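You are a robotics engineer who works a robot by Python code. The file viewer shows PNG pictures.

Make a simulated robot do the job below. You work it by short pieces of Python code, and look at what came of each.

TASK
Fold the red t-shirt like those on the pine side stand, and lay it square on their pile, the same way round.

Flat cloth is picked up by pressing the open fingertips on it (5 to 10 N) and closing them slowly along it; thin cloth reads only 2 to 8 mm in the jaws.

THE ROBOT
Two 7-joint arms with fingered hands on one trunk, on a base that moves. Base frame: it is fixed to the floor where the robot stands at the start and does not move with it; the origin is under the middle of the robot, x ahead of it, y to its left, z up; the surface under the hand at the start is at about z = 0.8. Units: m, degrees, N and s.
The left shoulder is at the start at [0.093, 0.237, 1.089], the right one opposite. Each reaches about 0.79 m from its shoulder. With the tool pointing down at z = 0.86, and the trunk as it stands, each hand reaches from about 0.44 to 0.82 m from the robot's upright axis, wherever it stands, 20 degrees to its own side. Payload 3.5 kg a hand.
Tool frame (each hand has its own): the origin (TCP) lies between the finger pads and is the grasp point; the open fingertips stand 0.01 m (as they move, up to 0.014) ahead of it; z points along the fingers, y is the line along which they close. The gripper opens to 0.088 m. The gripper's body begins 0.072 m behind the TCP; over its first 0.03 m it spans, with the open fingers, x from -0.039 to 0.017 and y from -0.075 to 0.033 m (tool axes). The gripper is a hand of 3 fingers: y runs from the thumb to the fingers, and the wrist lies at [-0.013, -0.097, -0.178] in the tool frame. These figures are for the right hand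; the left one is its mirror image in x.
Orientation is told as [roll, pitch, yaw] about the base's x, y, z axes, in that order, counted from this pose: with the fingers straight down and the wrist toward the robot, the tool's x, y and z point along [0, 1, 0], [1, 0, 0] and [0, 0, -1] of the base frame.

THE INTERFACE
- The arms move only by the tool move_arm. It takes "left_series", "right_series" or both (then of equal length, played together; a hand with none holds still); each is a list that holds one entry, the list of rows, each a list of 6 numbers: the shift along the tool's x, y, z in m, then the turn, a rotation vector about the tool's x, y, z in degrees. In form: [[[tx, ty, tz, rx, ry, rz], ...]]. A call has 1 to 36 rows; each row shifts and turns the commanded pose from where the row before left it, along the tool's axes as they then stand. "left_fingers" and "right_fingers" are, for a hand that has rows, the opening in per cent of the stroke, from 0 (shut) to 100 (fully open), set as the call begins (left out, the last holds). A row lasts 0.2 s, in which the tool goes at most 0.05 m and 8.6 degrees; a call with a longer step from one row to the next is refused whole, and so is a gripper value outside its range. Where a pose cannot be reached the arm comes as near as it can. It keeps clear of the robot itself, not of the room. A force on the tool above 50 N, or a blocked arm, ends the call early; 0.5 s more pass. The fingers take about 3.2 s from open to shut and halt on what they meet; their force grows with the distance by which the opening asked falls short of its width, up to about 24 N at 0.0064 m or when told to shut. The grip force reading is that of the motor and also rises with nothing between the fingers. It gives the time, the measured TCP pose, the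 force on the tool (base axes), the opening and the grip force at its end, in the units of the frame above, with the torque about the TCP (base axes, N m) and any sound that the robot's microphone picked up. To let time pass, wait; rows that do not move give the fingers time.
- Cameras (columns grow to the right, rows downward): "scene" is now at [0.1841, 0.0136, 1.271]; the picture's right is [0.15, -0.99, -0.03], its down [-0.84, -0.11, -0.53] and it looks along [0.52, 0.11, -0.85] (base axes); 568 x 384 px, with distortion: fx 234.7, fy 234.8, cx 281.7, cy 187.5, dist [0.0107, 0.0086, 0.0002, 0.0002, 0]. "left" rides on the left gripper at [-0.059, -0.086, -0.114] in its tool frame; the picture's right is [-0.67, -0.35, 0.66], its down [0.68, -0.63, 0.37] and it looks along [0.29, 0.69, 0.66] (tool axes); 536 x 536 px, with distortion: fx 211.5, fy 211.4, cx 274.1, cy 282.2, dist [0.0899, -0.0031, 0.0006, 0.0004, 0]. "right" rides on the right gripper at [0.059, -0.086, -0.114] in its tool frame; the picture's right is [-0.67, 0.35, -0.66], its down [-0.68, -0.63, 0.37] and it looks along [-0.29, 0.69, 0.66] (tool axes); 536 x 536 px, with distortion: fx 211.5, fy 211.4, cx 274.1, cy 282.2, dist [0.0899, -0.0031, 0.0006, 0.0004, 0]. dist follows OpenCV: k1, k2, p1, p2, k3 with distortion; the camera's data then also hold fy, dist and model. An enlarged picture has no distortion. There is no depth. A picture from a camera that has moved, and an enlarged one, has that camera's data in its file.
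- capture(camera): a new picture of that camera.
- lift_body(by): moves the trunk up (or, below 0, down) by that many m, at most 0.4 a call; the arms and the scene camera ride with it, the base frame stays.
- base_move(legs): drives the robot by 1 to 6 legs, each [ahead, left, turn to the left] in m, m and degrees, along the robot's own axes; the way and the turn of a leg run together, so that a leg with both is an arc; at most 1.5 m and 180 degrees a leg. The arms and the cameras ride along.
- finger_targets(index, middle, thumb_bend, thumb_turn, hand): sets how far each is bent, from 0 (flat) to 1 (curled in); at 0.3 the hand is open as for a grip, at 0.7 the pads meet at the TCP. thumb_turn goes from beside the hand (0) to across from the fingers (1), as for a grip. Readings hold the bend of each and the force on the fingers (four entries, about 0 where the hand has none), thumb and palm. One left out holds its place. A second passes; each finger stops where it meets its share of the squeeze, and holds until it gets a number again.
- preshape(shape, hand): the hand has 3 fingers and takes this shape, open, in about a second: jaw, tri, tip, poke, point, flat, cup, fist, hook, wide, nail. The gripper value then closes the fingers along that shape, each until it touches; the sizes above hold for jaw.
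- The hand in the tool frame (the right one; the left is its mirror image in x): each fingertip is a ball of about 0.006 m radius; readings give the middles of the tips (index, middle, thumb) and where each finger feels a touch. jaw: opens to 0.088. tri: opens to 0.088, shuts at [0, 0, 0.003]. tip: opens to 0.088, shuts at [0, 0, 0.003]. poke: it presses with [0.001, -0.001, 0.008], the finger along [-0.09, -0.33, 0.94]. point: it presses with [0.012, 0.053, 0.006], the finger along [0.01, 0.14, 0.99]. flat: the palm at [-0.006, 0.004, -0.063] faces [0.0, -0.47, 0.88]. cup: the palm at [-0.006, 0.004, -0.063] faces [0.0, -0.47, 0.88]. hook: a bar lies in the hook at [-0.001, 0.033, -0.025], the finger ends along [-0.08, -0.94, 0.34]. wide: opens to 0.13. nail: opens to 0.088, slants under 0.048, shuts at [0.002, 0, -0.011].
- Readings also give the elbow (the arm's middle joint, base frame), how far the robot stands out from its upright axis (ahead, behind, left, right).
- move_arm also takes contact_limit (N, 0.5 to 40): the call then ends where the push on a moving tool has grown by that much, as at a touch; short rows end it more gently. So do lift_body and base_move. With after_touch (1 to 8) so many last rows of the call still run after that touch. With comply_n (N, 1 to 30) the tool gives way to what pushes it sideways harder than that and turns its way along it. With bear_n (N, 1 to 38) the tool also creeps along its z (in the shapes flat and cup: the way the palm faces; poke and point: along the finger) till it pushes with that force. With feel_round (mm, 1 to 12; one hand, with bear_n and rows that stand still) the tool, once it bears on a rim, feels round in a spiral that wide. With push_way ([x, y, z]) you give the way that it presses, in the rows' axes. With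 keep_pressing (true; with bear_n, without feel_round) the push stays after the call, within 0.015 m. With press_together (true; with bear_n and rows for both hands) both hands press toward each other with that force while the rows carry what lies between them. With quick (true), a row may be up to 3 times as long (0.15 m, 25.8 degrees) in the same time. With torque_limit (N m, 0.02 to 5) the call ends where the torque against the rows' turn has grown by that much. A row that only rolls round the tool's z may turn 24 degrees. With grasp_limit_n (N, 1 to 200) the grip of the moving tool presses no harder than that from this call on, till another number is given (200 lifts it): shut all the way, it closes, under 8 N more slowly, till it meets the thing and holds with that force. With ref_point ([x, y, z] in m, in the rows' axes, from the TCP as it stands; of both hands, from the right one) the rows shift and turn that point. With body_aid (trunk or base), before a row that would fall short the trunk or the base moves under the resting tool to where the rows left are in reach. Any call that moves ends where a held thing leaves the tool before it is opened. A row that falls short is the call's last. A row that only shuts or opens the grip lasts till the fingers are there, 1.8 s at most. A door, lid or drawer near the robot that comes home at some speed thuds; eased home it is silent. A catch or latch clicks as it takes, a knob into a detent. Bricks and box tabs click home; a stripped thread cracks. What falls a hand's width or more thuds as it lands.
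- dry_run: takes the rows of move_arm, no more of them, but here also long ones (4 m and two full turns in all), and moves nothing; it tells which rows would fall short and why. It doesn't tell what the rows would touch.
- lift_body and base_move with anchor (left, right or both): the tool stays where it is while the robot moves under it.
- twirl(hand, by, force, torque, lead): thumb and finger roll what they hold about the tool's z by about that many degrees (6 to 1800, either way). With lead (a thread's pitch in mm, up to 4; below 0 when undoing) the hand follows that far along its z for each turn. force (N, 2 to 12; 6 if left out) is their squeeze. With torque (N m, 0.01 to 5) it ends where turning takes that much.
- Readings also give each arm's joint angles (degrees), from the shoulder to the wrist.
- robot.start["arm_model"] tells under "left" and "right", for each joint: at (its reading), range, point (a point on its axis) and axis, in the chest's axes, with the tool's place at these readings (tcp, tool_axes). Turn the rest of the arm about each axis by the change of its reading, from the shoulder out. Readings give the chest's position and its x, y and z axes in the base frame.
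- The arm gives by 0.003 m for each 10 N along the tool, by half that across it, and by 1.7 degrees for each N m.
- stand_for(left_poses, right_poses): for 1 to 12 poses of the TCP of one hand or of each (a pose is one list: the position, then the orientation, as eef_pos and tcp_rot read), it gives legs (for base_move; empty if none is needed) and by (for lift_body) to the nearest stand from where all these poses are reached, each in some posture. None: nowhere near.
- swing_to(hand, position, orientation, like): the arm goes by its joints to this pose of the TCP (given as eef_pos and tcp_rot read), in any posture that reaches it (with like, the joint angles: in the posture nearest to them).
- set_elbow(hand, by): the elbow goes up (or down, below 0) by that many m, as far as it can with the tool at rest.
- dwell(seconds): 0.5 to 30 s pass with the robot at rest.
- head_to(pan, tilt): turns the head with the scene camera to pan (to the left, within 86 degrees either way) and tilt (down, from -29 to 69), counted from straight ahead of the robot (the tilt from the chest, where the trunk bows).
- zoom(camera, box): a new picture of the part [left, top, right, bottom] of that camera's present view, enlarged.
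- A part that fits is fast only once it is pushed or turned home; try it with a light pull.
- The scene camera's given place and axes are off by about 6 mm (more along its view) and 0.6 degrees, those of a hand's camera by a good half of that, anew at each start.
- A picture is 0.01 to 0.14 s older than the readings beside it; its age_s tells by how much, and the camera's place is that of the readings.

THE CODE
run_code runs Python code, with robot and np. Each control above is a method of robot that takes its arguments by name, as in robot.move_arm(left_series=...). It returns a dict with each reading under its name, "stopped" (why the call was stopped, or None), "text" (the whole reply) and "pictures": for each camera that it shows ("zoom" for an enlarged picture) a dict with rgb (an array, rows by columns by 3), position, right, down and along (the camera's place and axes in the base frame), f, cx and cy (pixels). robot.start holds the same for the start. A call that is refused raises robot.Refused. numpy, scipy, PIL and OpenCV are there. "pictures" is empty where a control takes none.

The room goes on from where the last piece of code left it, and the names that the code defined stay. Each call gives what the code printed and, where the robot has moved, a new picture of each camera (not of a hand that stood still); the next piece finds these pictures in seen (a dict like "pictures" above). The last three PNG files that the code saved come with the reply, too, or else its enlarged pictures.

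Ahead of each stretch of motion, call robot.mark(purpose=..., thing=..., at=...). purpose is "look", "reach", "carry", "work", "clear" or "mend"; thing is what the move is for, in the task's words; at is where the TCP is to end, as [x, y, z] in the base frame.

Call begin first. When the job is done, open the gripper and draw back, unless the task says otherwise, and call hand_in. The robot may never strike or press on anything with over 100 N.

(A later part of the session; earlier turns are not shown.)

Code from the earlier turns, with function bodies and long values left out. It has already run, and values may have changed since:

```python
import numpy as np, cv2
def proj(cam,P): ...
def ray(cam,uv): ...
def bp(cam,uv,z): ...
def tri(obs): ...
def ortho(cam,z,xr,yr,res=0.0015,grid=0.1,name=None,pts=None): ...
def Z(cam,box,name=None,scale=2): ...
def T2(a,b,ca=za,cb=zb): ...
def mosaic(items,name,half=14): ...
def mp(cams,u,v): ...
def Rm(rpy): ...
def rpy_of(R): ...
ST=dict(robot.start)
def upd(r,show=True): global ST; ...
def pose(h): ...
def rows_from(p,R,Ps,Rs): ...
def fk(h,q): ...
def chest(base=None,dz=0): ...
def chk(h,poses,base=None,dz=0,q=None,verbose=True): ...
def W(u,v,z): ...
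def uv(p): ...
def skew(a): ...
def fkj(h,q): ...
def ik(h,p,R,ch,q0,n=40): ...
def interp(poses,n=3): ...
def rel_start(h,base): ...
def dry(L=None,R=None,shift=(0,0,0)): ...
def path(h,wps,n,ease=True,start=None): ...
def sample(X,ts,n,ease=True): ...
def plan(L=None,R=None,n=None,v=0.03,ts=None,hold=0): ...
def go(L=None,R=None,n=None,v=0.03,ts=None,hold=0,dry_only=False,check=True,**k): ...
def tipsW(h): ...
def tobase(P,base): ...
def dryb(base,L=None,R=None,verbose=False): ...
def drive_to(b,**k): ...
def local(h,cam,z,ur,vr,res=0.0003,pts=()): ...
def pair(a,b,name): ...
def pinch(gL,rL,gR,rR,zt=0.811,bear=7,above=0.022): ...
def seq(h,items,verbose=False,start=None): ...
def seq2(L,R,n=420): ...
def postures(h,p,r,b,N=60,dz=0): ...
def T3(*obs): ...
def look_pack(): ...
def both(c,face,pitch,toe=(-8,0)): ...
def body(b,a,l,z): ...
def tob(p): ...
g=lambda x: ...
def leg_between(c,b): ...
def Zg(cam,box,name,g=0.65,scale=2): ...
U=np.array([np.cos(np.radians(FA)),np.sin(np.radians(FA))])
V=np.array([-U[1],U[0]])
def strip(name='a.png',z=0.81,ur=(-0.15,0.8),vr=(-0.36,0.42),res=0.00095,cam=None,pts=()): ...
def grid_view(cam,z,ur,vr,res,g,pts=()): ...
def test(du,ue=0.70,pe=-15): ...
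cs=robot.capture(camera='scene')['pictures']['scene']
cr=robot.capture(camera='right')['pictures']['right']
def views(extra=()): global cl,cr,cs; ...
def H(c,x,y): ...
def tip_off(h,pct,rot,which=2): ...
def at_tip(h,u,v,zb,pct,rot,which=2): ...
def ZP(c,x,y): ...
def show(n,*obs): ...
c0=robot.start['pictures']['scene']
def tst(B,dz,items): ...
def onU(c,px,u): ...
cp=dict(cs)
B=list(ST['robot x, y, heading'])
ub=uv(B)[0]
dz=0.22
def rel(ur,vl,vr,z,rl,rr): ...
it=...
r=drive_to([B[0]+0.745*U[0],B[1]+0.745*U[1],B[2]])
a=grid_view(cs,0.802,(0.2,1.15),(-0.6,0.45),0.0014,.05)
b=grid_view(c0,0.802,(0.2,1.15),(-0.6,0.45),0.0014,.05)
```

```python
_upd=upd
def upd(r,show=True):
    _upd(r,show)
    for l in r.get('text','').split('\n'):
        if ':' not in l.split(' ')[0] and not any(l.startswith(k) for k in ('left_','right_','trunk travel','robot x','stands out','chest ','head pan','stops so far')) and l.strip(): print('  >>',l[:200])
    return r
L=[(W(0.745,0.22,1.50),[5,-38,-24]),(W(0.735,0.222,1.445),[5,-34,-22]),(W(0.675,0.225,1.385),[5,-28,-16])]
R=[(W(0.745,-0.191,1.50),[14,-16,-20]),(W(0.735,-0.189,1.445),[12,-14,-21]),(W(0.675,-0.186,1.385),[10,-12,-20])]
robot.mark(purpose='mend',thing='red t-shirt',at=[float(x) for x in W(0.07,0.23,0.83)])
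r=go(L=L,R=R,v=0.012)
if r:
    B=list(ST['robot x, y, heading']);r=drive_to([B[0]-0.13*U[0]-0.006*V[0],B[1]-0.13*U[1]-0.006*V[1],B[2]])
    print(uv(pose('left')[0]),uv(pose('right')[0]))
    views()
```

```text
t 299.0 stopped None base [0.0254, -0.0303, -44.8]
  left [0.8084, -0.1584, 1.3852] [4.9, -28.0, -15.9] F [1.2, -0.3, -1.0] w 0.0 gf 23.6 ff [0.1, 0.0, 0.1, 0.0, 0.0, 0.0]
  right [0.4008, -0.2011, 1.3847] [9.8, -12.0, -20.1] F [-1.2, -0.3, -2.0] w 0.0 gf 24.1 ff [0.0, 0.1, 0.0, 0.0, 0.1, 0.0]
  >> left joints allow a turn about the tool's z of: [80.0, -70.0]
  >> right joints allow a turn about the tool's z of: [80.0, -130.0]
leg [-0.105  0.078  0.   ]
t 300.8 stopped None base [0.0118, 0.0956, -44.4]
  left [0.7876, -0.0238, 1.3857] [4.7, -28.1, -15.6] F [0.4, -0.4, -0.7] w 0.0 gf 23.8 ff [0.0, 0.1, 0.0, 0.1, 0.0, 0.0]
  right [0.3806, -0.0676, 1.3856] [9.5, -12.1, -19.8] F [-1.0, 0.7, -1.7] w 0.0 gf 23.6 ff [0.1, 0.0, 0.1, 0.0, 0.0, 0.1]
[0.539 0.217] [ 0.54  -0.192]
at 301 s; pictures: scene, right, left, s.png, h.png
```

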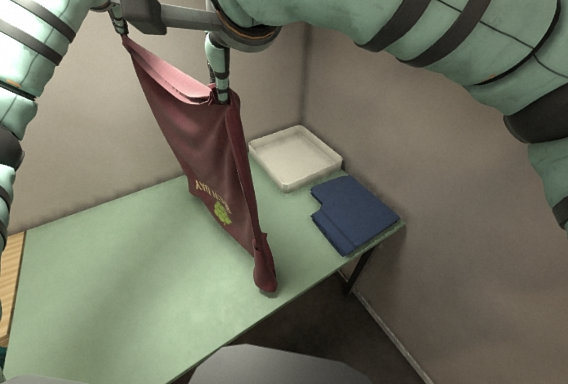

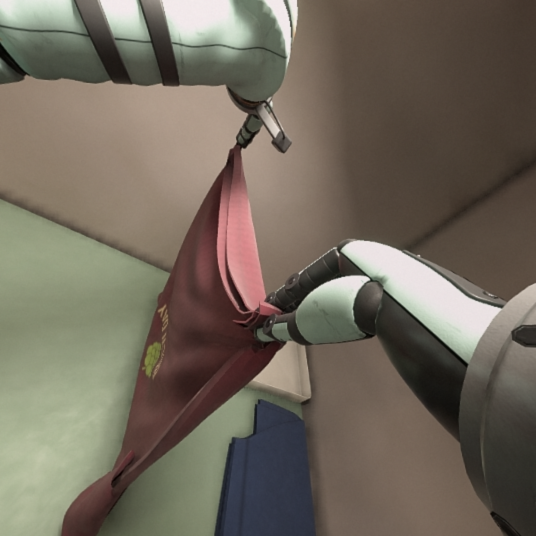

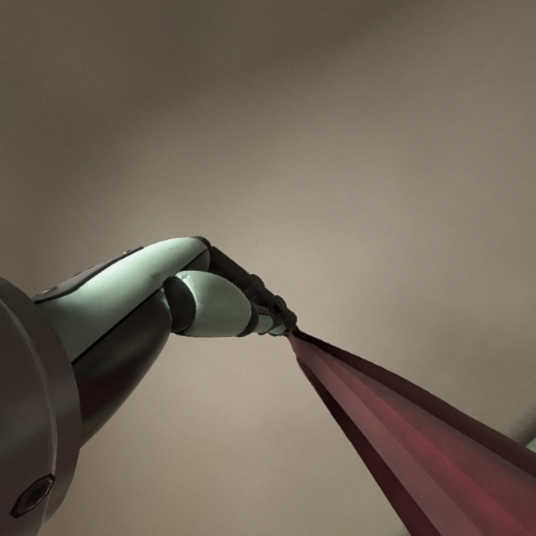

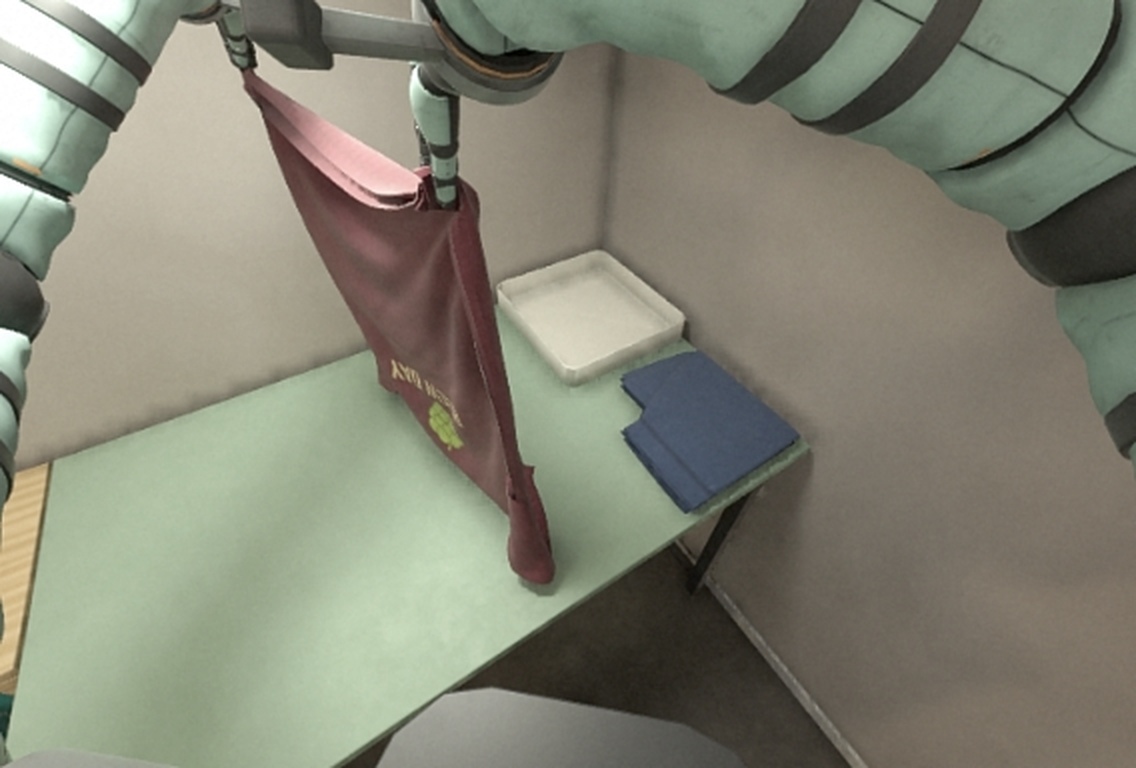

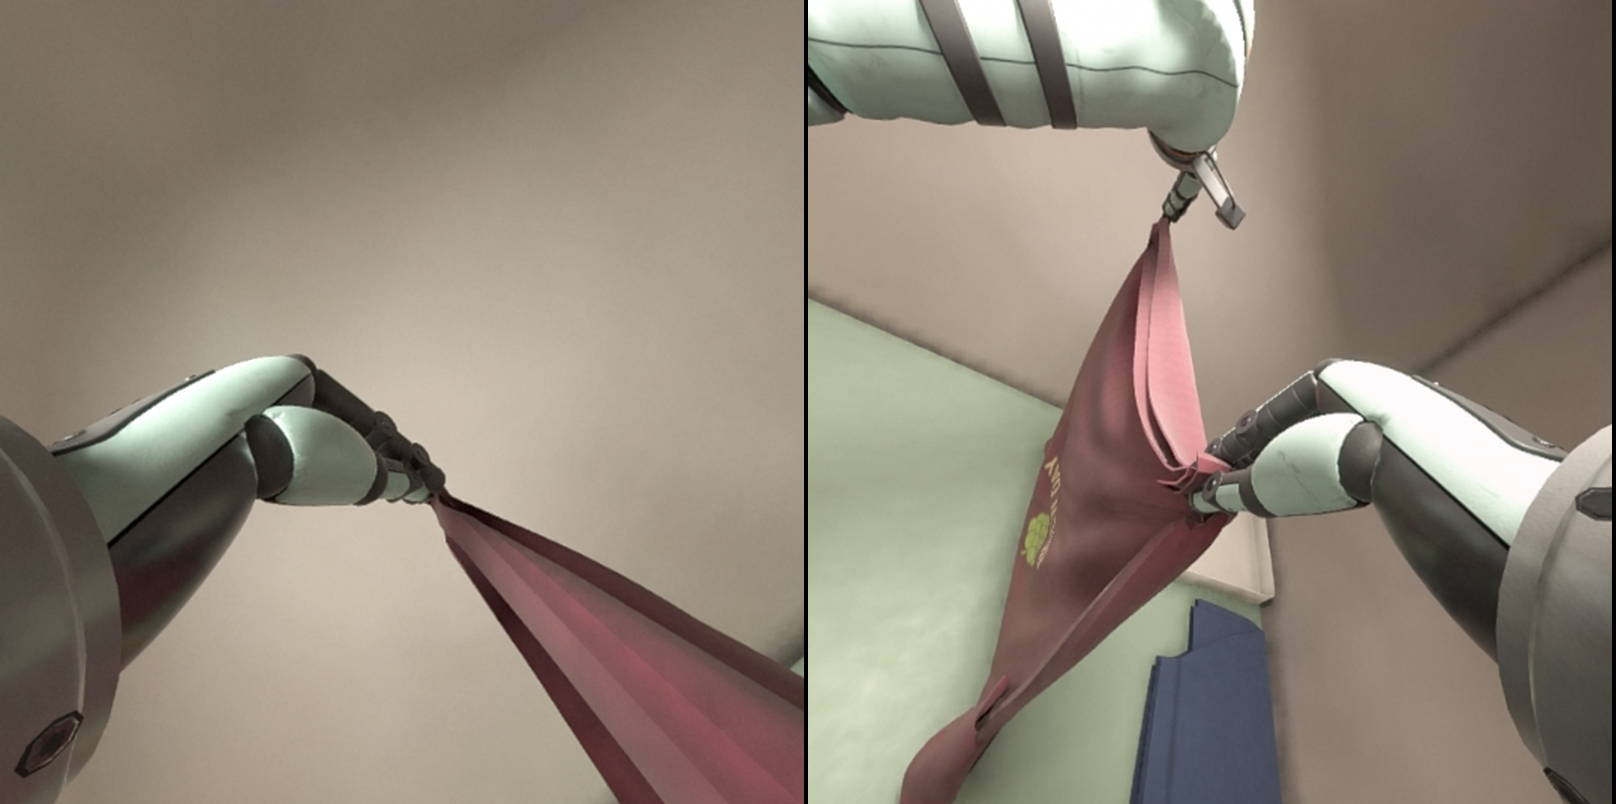

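```python
zs=Zg('scene',[170,160,330,310],'z1.png',g=0.55,scale=2)
zr=Zg('right',[30,400,166,536],'z2.png',g=0.55,scale=2)
for px in ((380,385),(398,393),(450,460),(505,512),(535,585)): print(px,uv(bp(cs,(px[0]/2,px[1]/2),0.815)))
show('cuff upper',(cs,(533/2,467/2)),H(cr,1005,679))
```

```text
(380, 385) [0.538 0.249]
(398, 393) [0.555 0.206]
(450, 460) [0.547 0.001]
(505, 512) [ 0.561 -0.144]
(535, 585) [ 0.525 -0.266]
cuff upper [ 0.564 -0.207] 1.012 [[-5.0, 1.6], [8.0, 3.5]]
at 304 s; pictures: z1.png, z2.png
```

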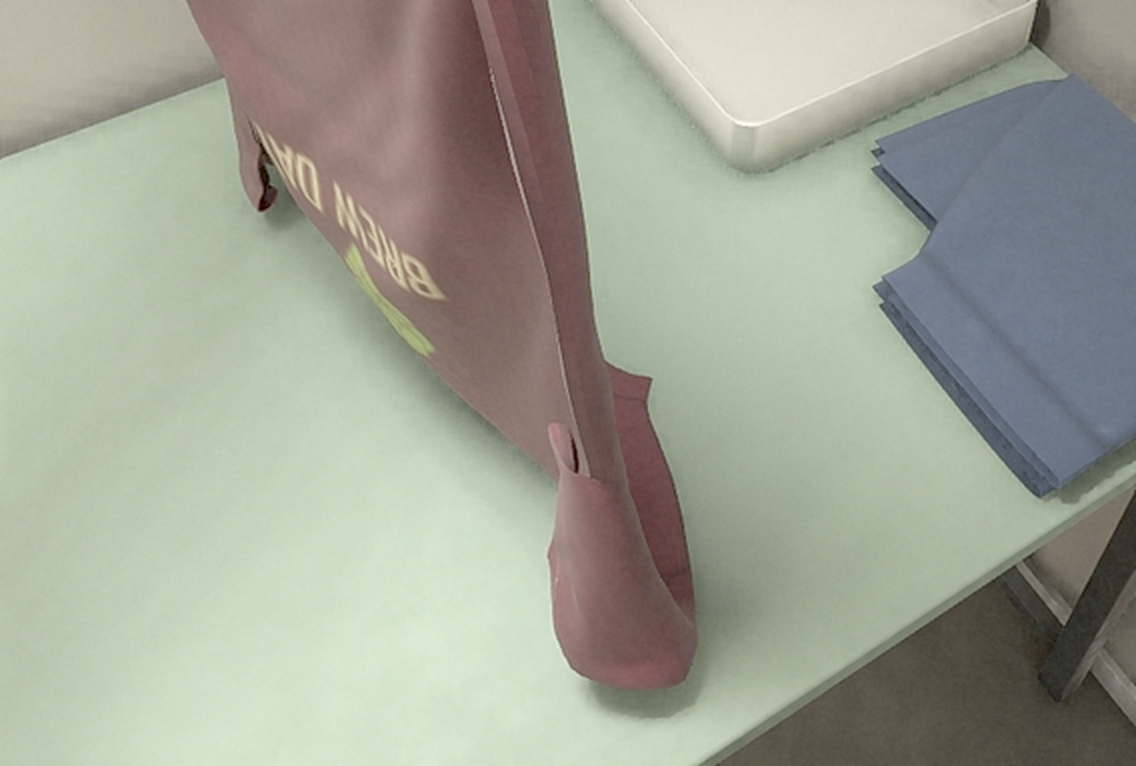

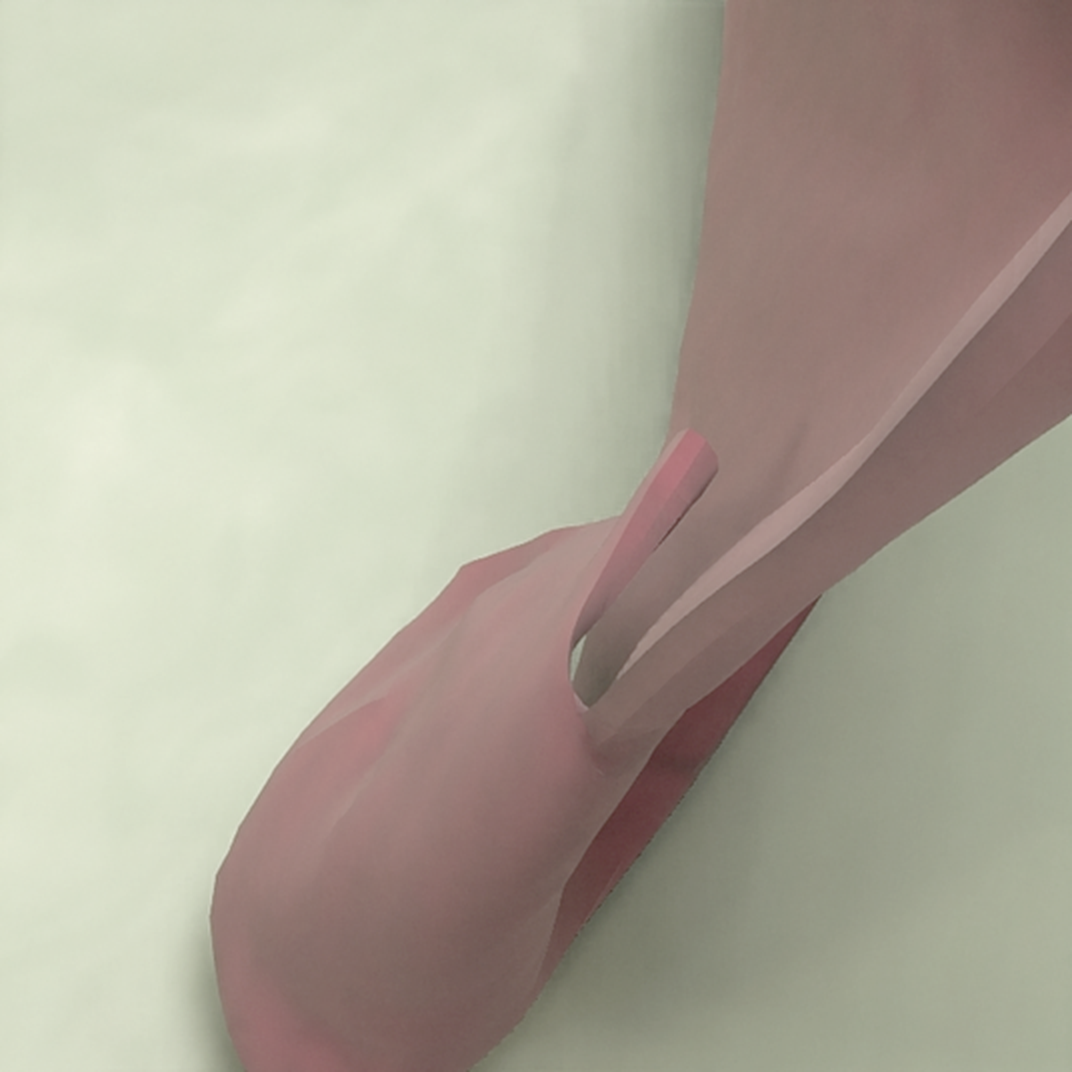

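```python
print('neck',uv(bp(zs,(651/2,378/2),0.807)))
robot.mark(purpose='mend',thing='red t-shirt',at=[float(x) for x in W(0.04,0.235,0.83)])
r=upd(robot.lift_body(by=-0.17))
B=list(ST['robot x, y, heading']);r=drive_to([B[0]-0.20*U[0]+0.008*V[0],B[1]-0.20*U[1]+0.008*V[1],B[2]])
print(uv(pose('left')[0]),uv(pose('right')[0]))
views()
strip('a.png',cam=cs,z=0.81,ur=(-0.05,0.9),vr=(-0.36,0.42))
```

```text
neck [ 0.654 -0.106]
t 306.7 stopped None base [0.0118, 0.0951, -44.4]
  left [0.7867, -0.0277, 1.2175] [4.8, -28.0, -15.8] F [-0.2, -0.3, -1.4] w 0.0 gf 24.0 ff [0.1, 0.1, 0.0, 0.0, 0.0, 0.0]
  right [0.3797, -0.0715, 1.2167] [9.8, -12.2, -20.0] F [-1.6, 1.7, -0.5] w 0.0 gf 24.2 ff [0.0, 0.0, 0.0, 0.1, 0.0, 0.1]
leg [-0.149  0.134  0.   ]
t 308.9 stopped None base [-0.0083, 0.2973, -44.7]
  left [0.7719, 0.1749, 1.2152] [4.8, -27.9, -15.8] F [-0.2, 0.5, -0.6] w 0.0 gf 23.9 ff [0.1, 0.1, 0.0, 0.0, 0.0, 0.0]
  right [0.365, 0.1306, 1.2152] [9.8, -12.0, -19.9] F [-0.3, 0.7, -1.7] w 0.0 gf 23.8 ff [0.0, 0.1, 0.1, 0.0, 0.0, 0.1]
[0.34  0.223] [ 0.342 -0.187]
at 309 s; pictures: scene, right, left, s.png, h.png, a.png
```

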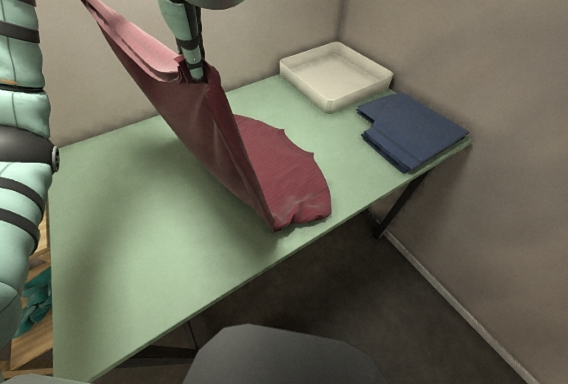

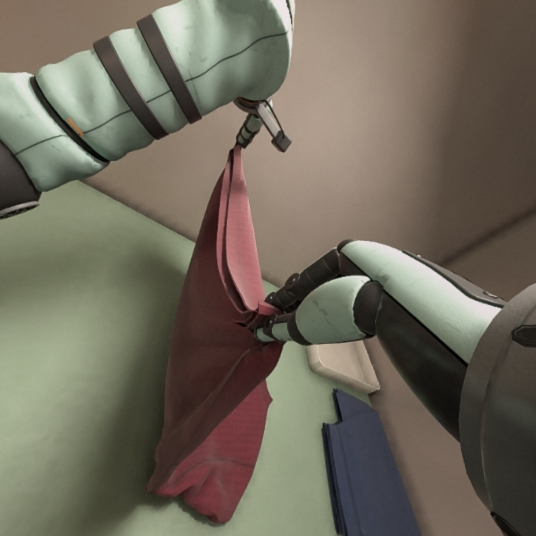

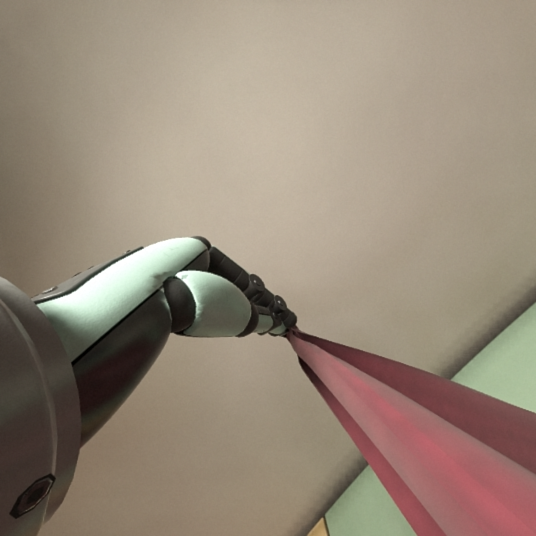

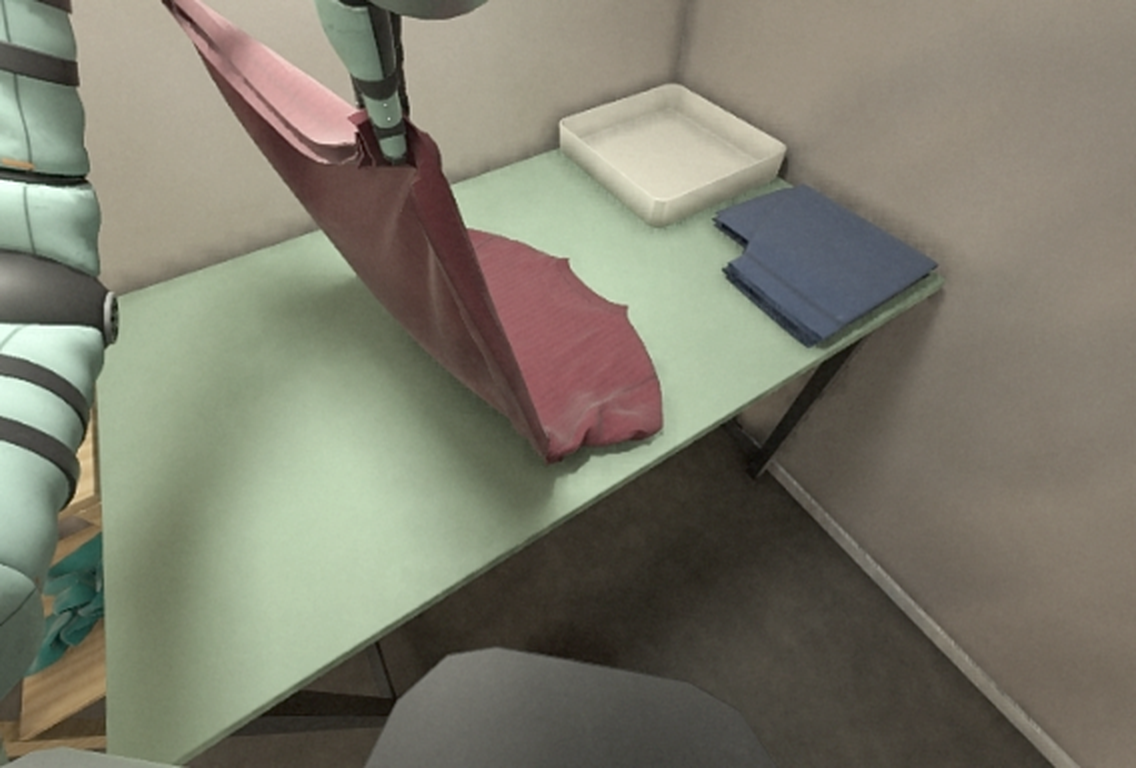

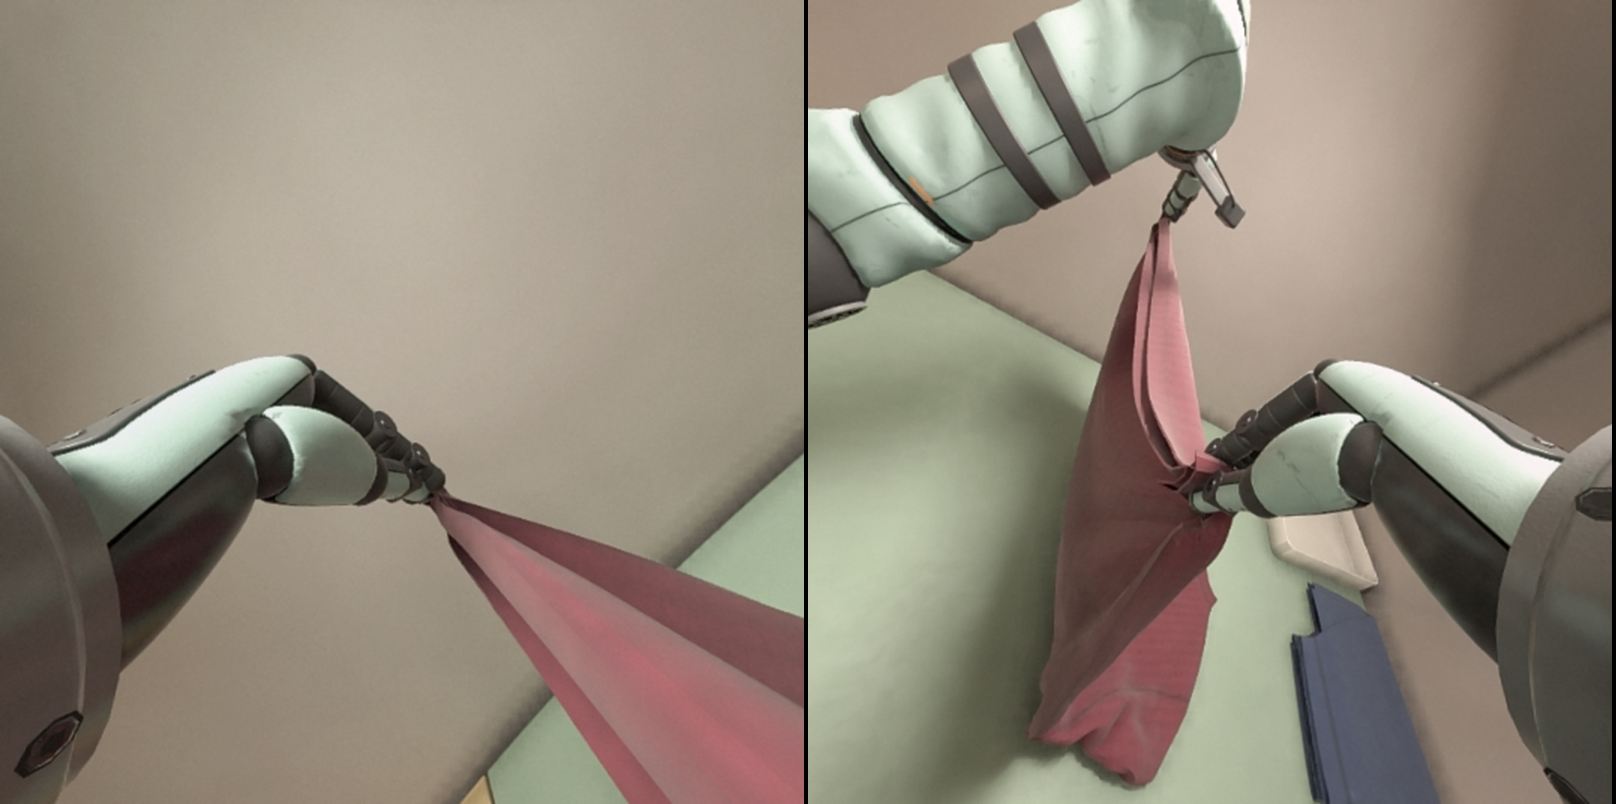

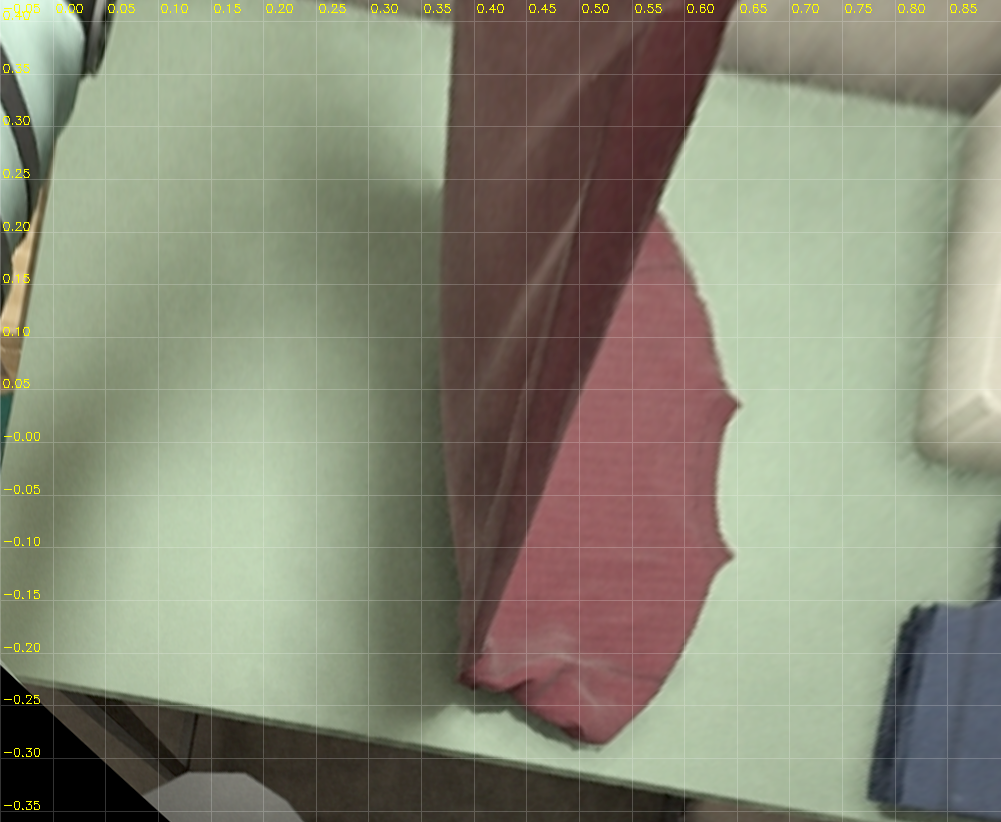

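```python
B=list(ST['robot x, y, heading']);print(uv(B),ST['trunk travel left (down, up)'])
def sh(B,du,dv=0,dh=0): return [B[0]+du*U[0]+dv*V[0],B[1]+du*U[1]+dv*V[1],B[2]+dh]
for d1 in (-0.12,-0.16):
    B1=sh(B,d1);B2=sh(B,-0.32)
    L=[(B1,*[pose('left')[0],ST['left_tcp_rot']]),(B1,W(0.34+d1-0.04,0.228,1.215+d1-0.04),[0,-24,-16]),(B2,W(0.34+d1-0.04,0.228,1.215+d1-0.04),[0,-24,-16]),(B2,W(-0.015,0.232,0.835),[0,-15,-10])]
    R=[(B1,*[pose('right')[0],ST['right_tcp_rot']]),(B1,W(0.33+d1-0.04,-0.18,1.215+d1-0.04),[5,-10,-22]),(B2,W(0.33+d1-0.04,-0.18,1.215+d1-0.04),[5,-10,-22]),(B2,W(-0.04,-0.175,0.835),[0,-3,-20])]
    print(d1,seq2(L,R))
```

```text
[ 0.137 -0.541] [-0.221, 0.233]
-0.12 every row is in reach
-0.16 every row is in reach
at 311 s; pictures: scene
```

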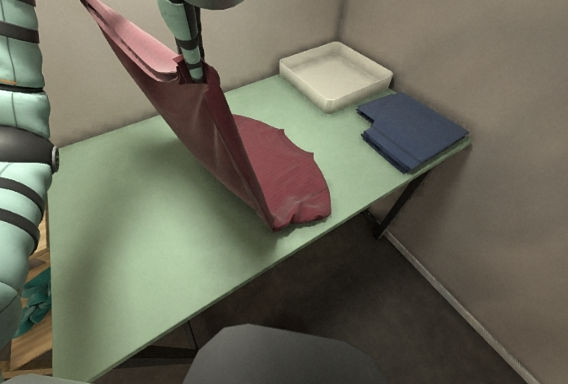

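```python
B1=sh(B,-0.16,-0.005)
robot.mark(purpose='mend',thing='red t-shirt',at=[float(x) for x in W(-0.015,0.232,0.835)])
r=drive_to(B1,anchor='both')
if not r['stopped']:
    r=go(L=[(W(0.135,0.229,1.02),[0,-22,-16])],R=[(W(0.122,-0.18,1.02),[4,-9,-22])],v=0.02)
    views()
    strip('a.png',cam=cs,z=0.81,ur=(-0.15,0.8),vr=(-0.36,0.42))
    def st(u,v,h): p=W(u,v,0);return [p[0],p[1],h]
    for B2 in (st(-0.18,-0.545,-45),st(-0.1,-0.56,-30),st(-0.05,-0.575,-20),st(0.0,-0.58,-10)):
        L=[(B2,pose('left')[0],ST['left_tcp_rot']),(B2,W(-0.015,0.232,0.835),[0,-15,-10])]
        R=[(B2,pose('right')[0],ST['right_tcp_rot']),(B2,W(-0.04,-0.175,0.835),[0,-3,-15])]
        print(np.round(B2,3),seq2(L,R,n=250))
```

```text
leg [-0.127  0.097  0.   ]
t 314.2 stopped None base [-0.0326, 0.4541, -44.5]
  left [0.7714, 0.1727, 1.2159] [4.9, -27.8, -15.8] F [1.0, 0.8, -0.2] w 0.0 gf 24.1 ff [0.0, 0.0, 0.0, 0.1, 0.0, 0.1]
  right [0.3635, 0.1287, 1.2153] [9.9, -12.1, -19.9] F [-0.9, 0.3, -0.1] w 0.0 gf 24.0 ff [0.0, 0.0, 0.0, 0.0, 0.0, 0.0]
t 318.1 stopped None base [-0.0326, 0.4538, -44.5]
  left [0.7572, 0.3802, 1.0195] [-0.1, -22.0, -15.9] F [-0.8, -1.3, 0.3] w 0.0 gf 23.5 ff [0.0, 0.0, 0.0, 0.0, 0.0, 0.1]
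  right [0.3492, 0.349, 1.0192] [4.1, -9.3, -22.1] F [-0.5, 0.2, -0.1] w 0.0 gf 23.8 ff [0.1, 0.0, 0.1, 0.0, 0.0, 0.0]
  >> left joints allow a turn about the tool's z of: [110.0, -120.0]
  >> right joints allow a turn about the tool's z of: [10.0, -160.0]
[ -0.046   0.612 -45.   ] every row is in reach
[ -0.052   0.531 -30.   ] every row is in reach
[ -0.062   0.48  -20.   ] every row is in reach
[ -0.062   0.429 -10.   ] left hand would fall short: row 1 (row 1: the arm is stretched; short by 0.004 m and 0.0 degrees; another posture of the arm reaches the last pose; with body_aid the robot looks for a place from which the rows are in reach)
at 320 s; pictures: scene, right, left, s.png, h.png, a.png
```

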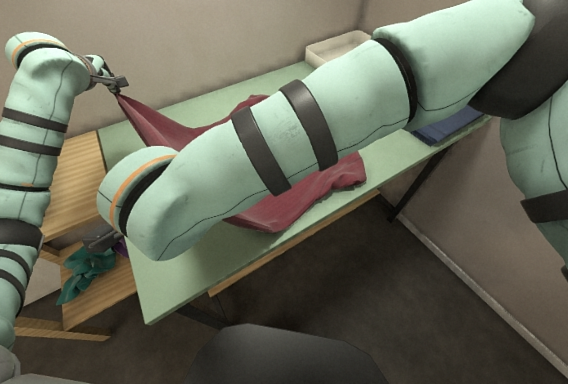

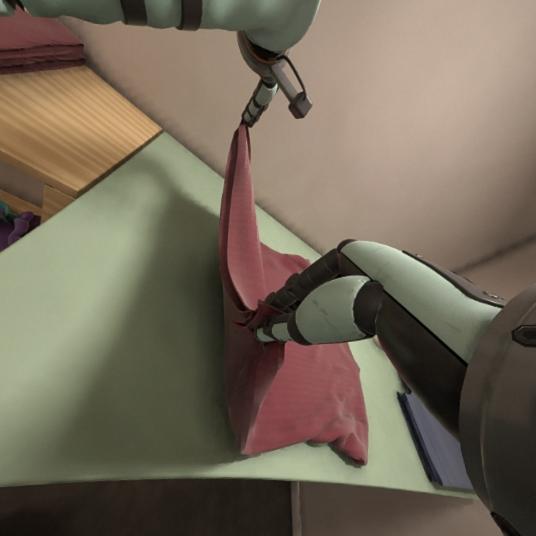

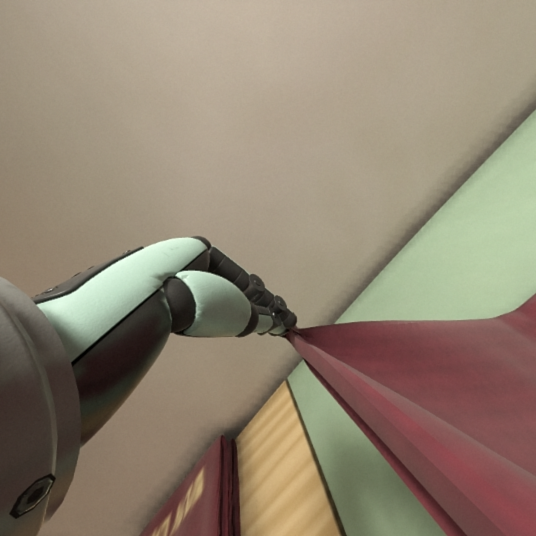

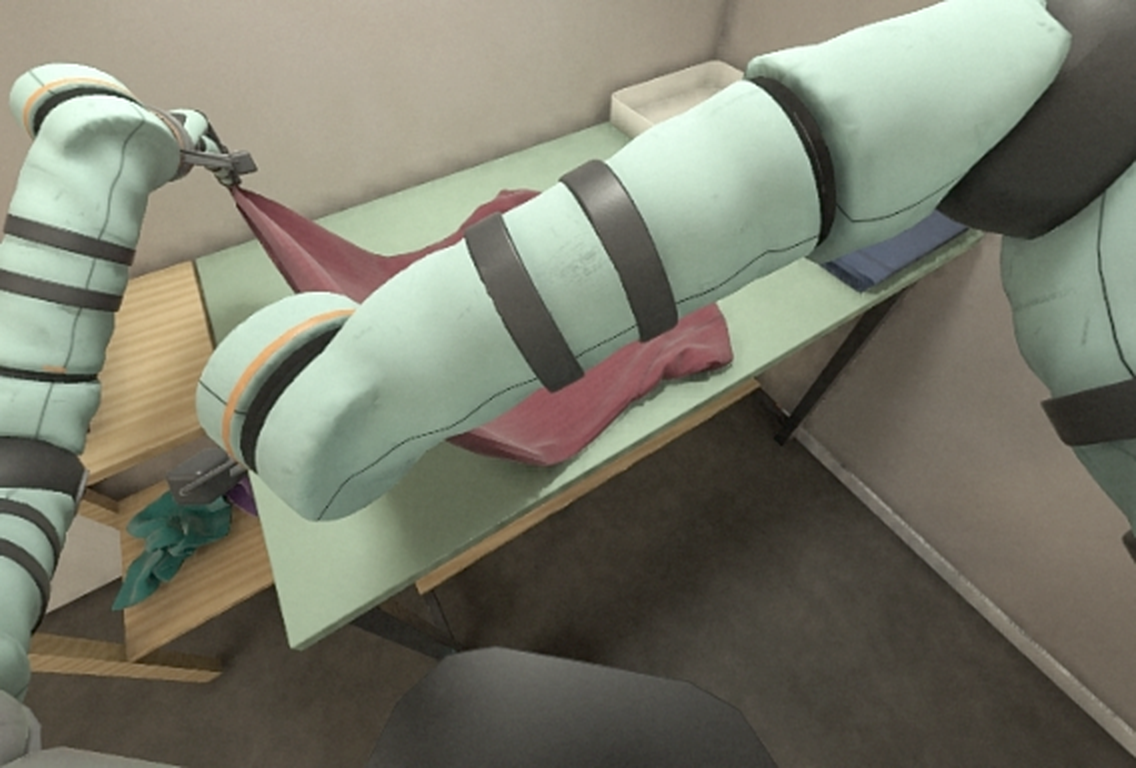

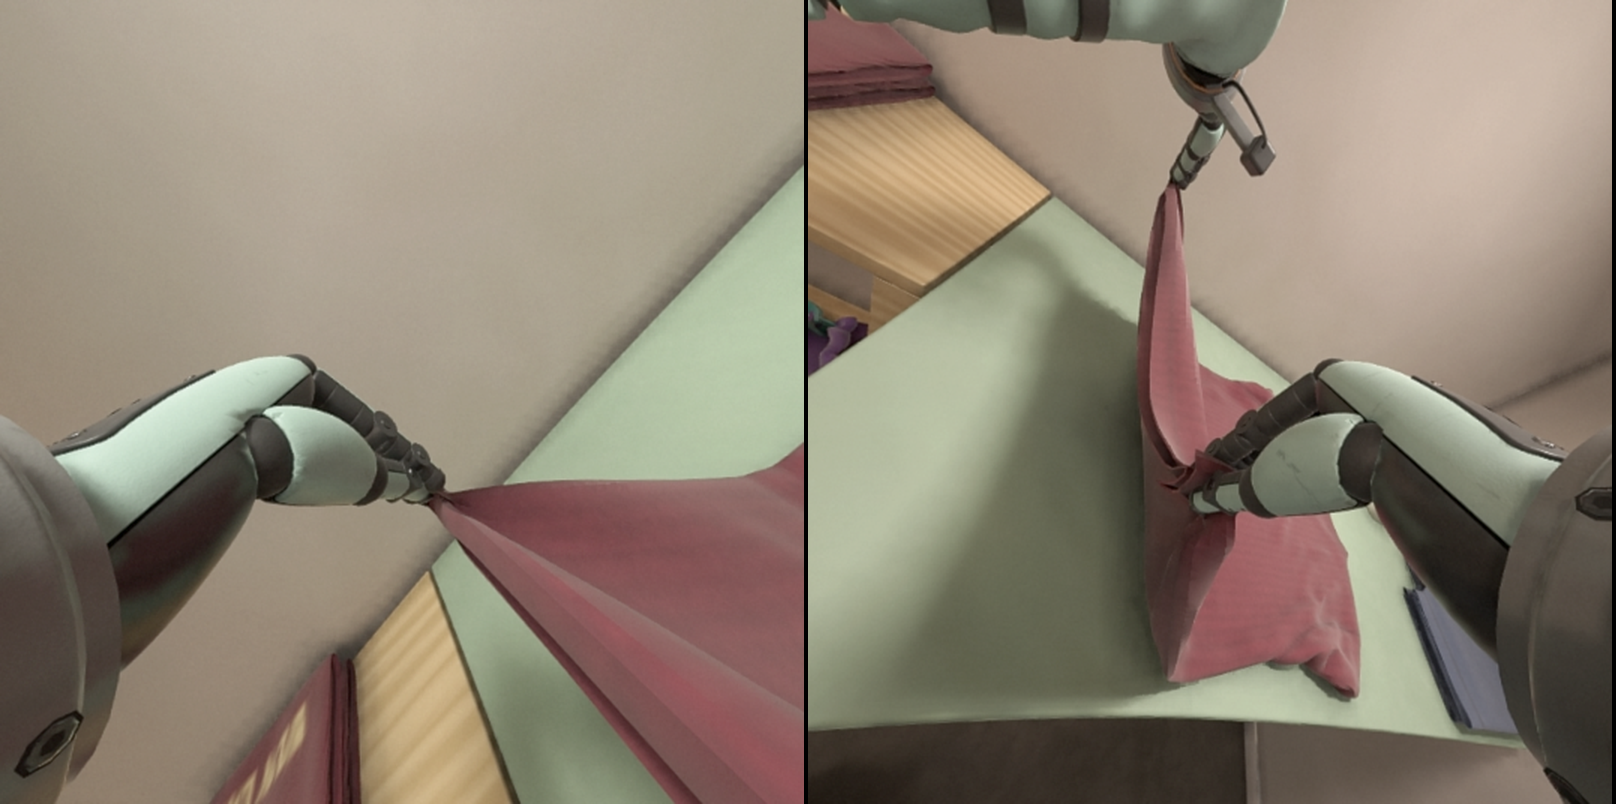

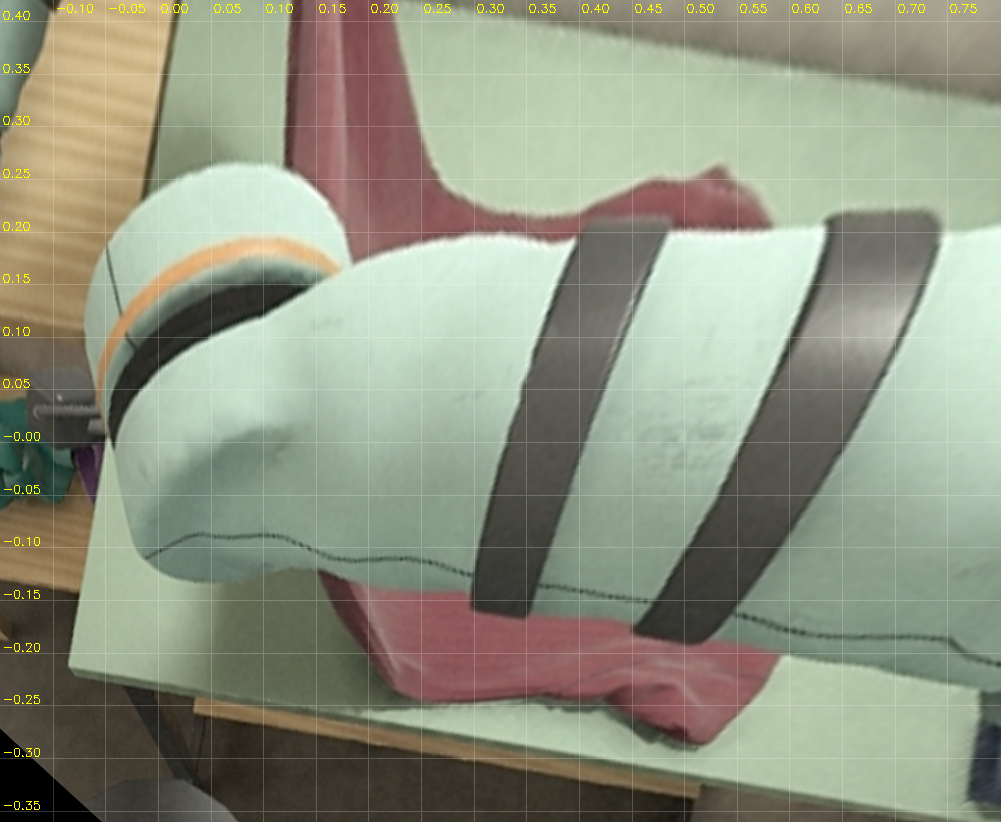

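```python
robot.mark(purpose='mend',thing='red t-shirt',at=[float(x) for x in W(-0.015,0.232,0.835)])
r=drive_to([-0.06,0.48,-20],anchor='both')
if not r['stopped']:
    r=go(L=[(W(0.05,0.231,0.925),[0,-18,-12]),(W(-0.012,0.232,0.84),[0,-15,-10])],R=[(W(0.03,-0.177,0.925),[2,-5,-18]),(W(-0.033,-0.175,0.84),[0,-3,-15])],v=0.018)
    views()
    strip('a.png',cam=cs,z=0.81,ur=(-0.15,0.8),vr=(-0.36,0.42))
```

```text
leg [-3.70e-02  8.00e-03  2.45e+01]
t 323.5 stopped None base [-0.0589, 0.4786, -20.4]
  left [0.7567, 0.3756, 1.0201] [0.0, -22.0, -16.1] F [-0.8, 2.0, -0.5] w 0.0 gf 24.2 ff [0.0, 0.0, 0.1, 0.0, 0.1, 0.0]
  right [0.3476, 0.3479, 1.0196] [3.9, -8.7, -22.2] F [-1.2, -0.5, -0.5] w 0.0 gf 24.5 ff [0.1, 0.0, 0.0, 0.0, 0.1, 0.0]
t 327.8 stopped None base [-0.0588, 0.4785, -20.4]
  left [0.745, 0.5276, 0.8392] [-0.1, -15.0, -10.0] F [-0.1, -0.2, 0.1] w 0.0 gf 23.8 ff [0.1, 0.1, 0.0, 0.0, 0.0, 0.1]
  right [0.3379, 0.5048, 0.8401] [0.0, -3.3, -15.0] F [-1.0, -0.8, -0.4] w 0.0 gf 23.9 ff [0.0, 0.1, 0.0, 0.0, 0.0, 0.0]
  >> left joints allow a turn about the tool's z of: [40.0, -50.0]
  >> right joints allow a turn about the tool's z of: [10.0, -90.0]
at 328 s; pictures: scene, right, left, s.png, h.png, a.png
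```

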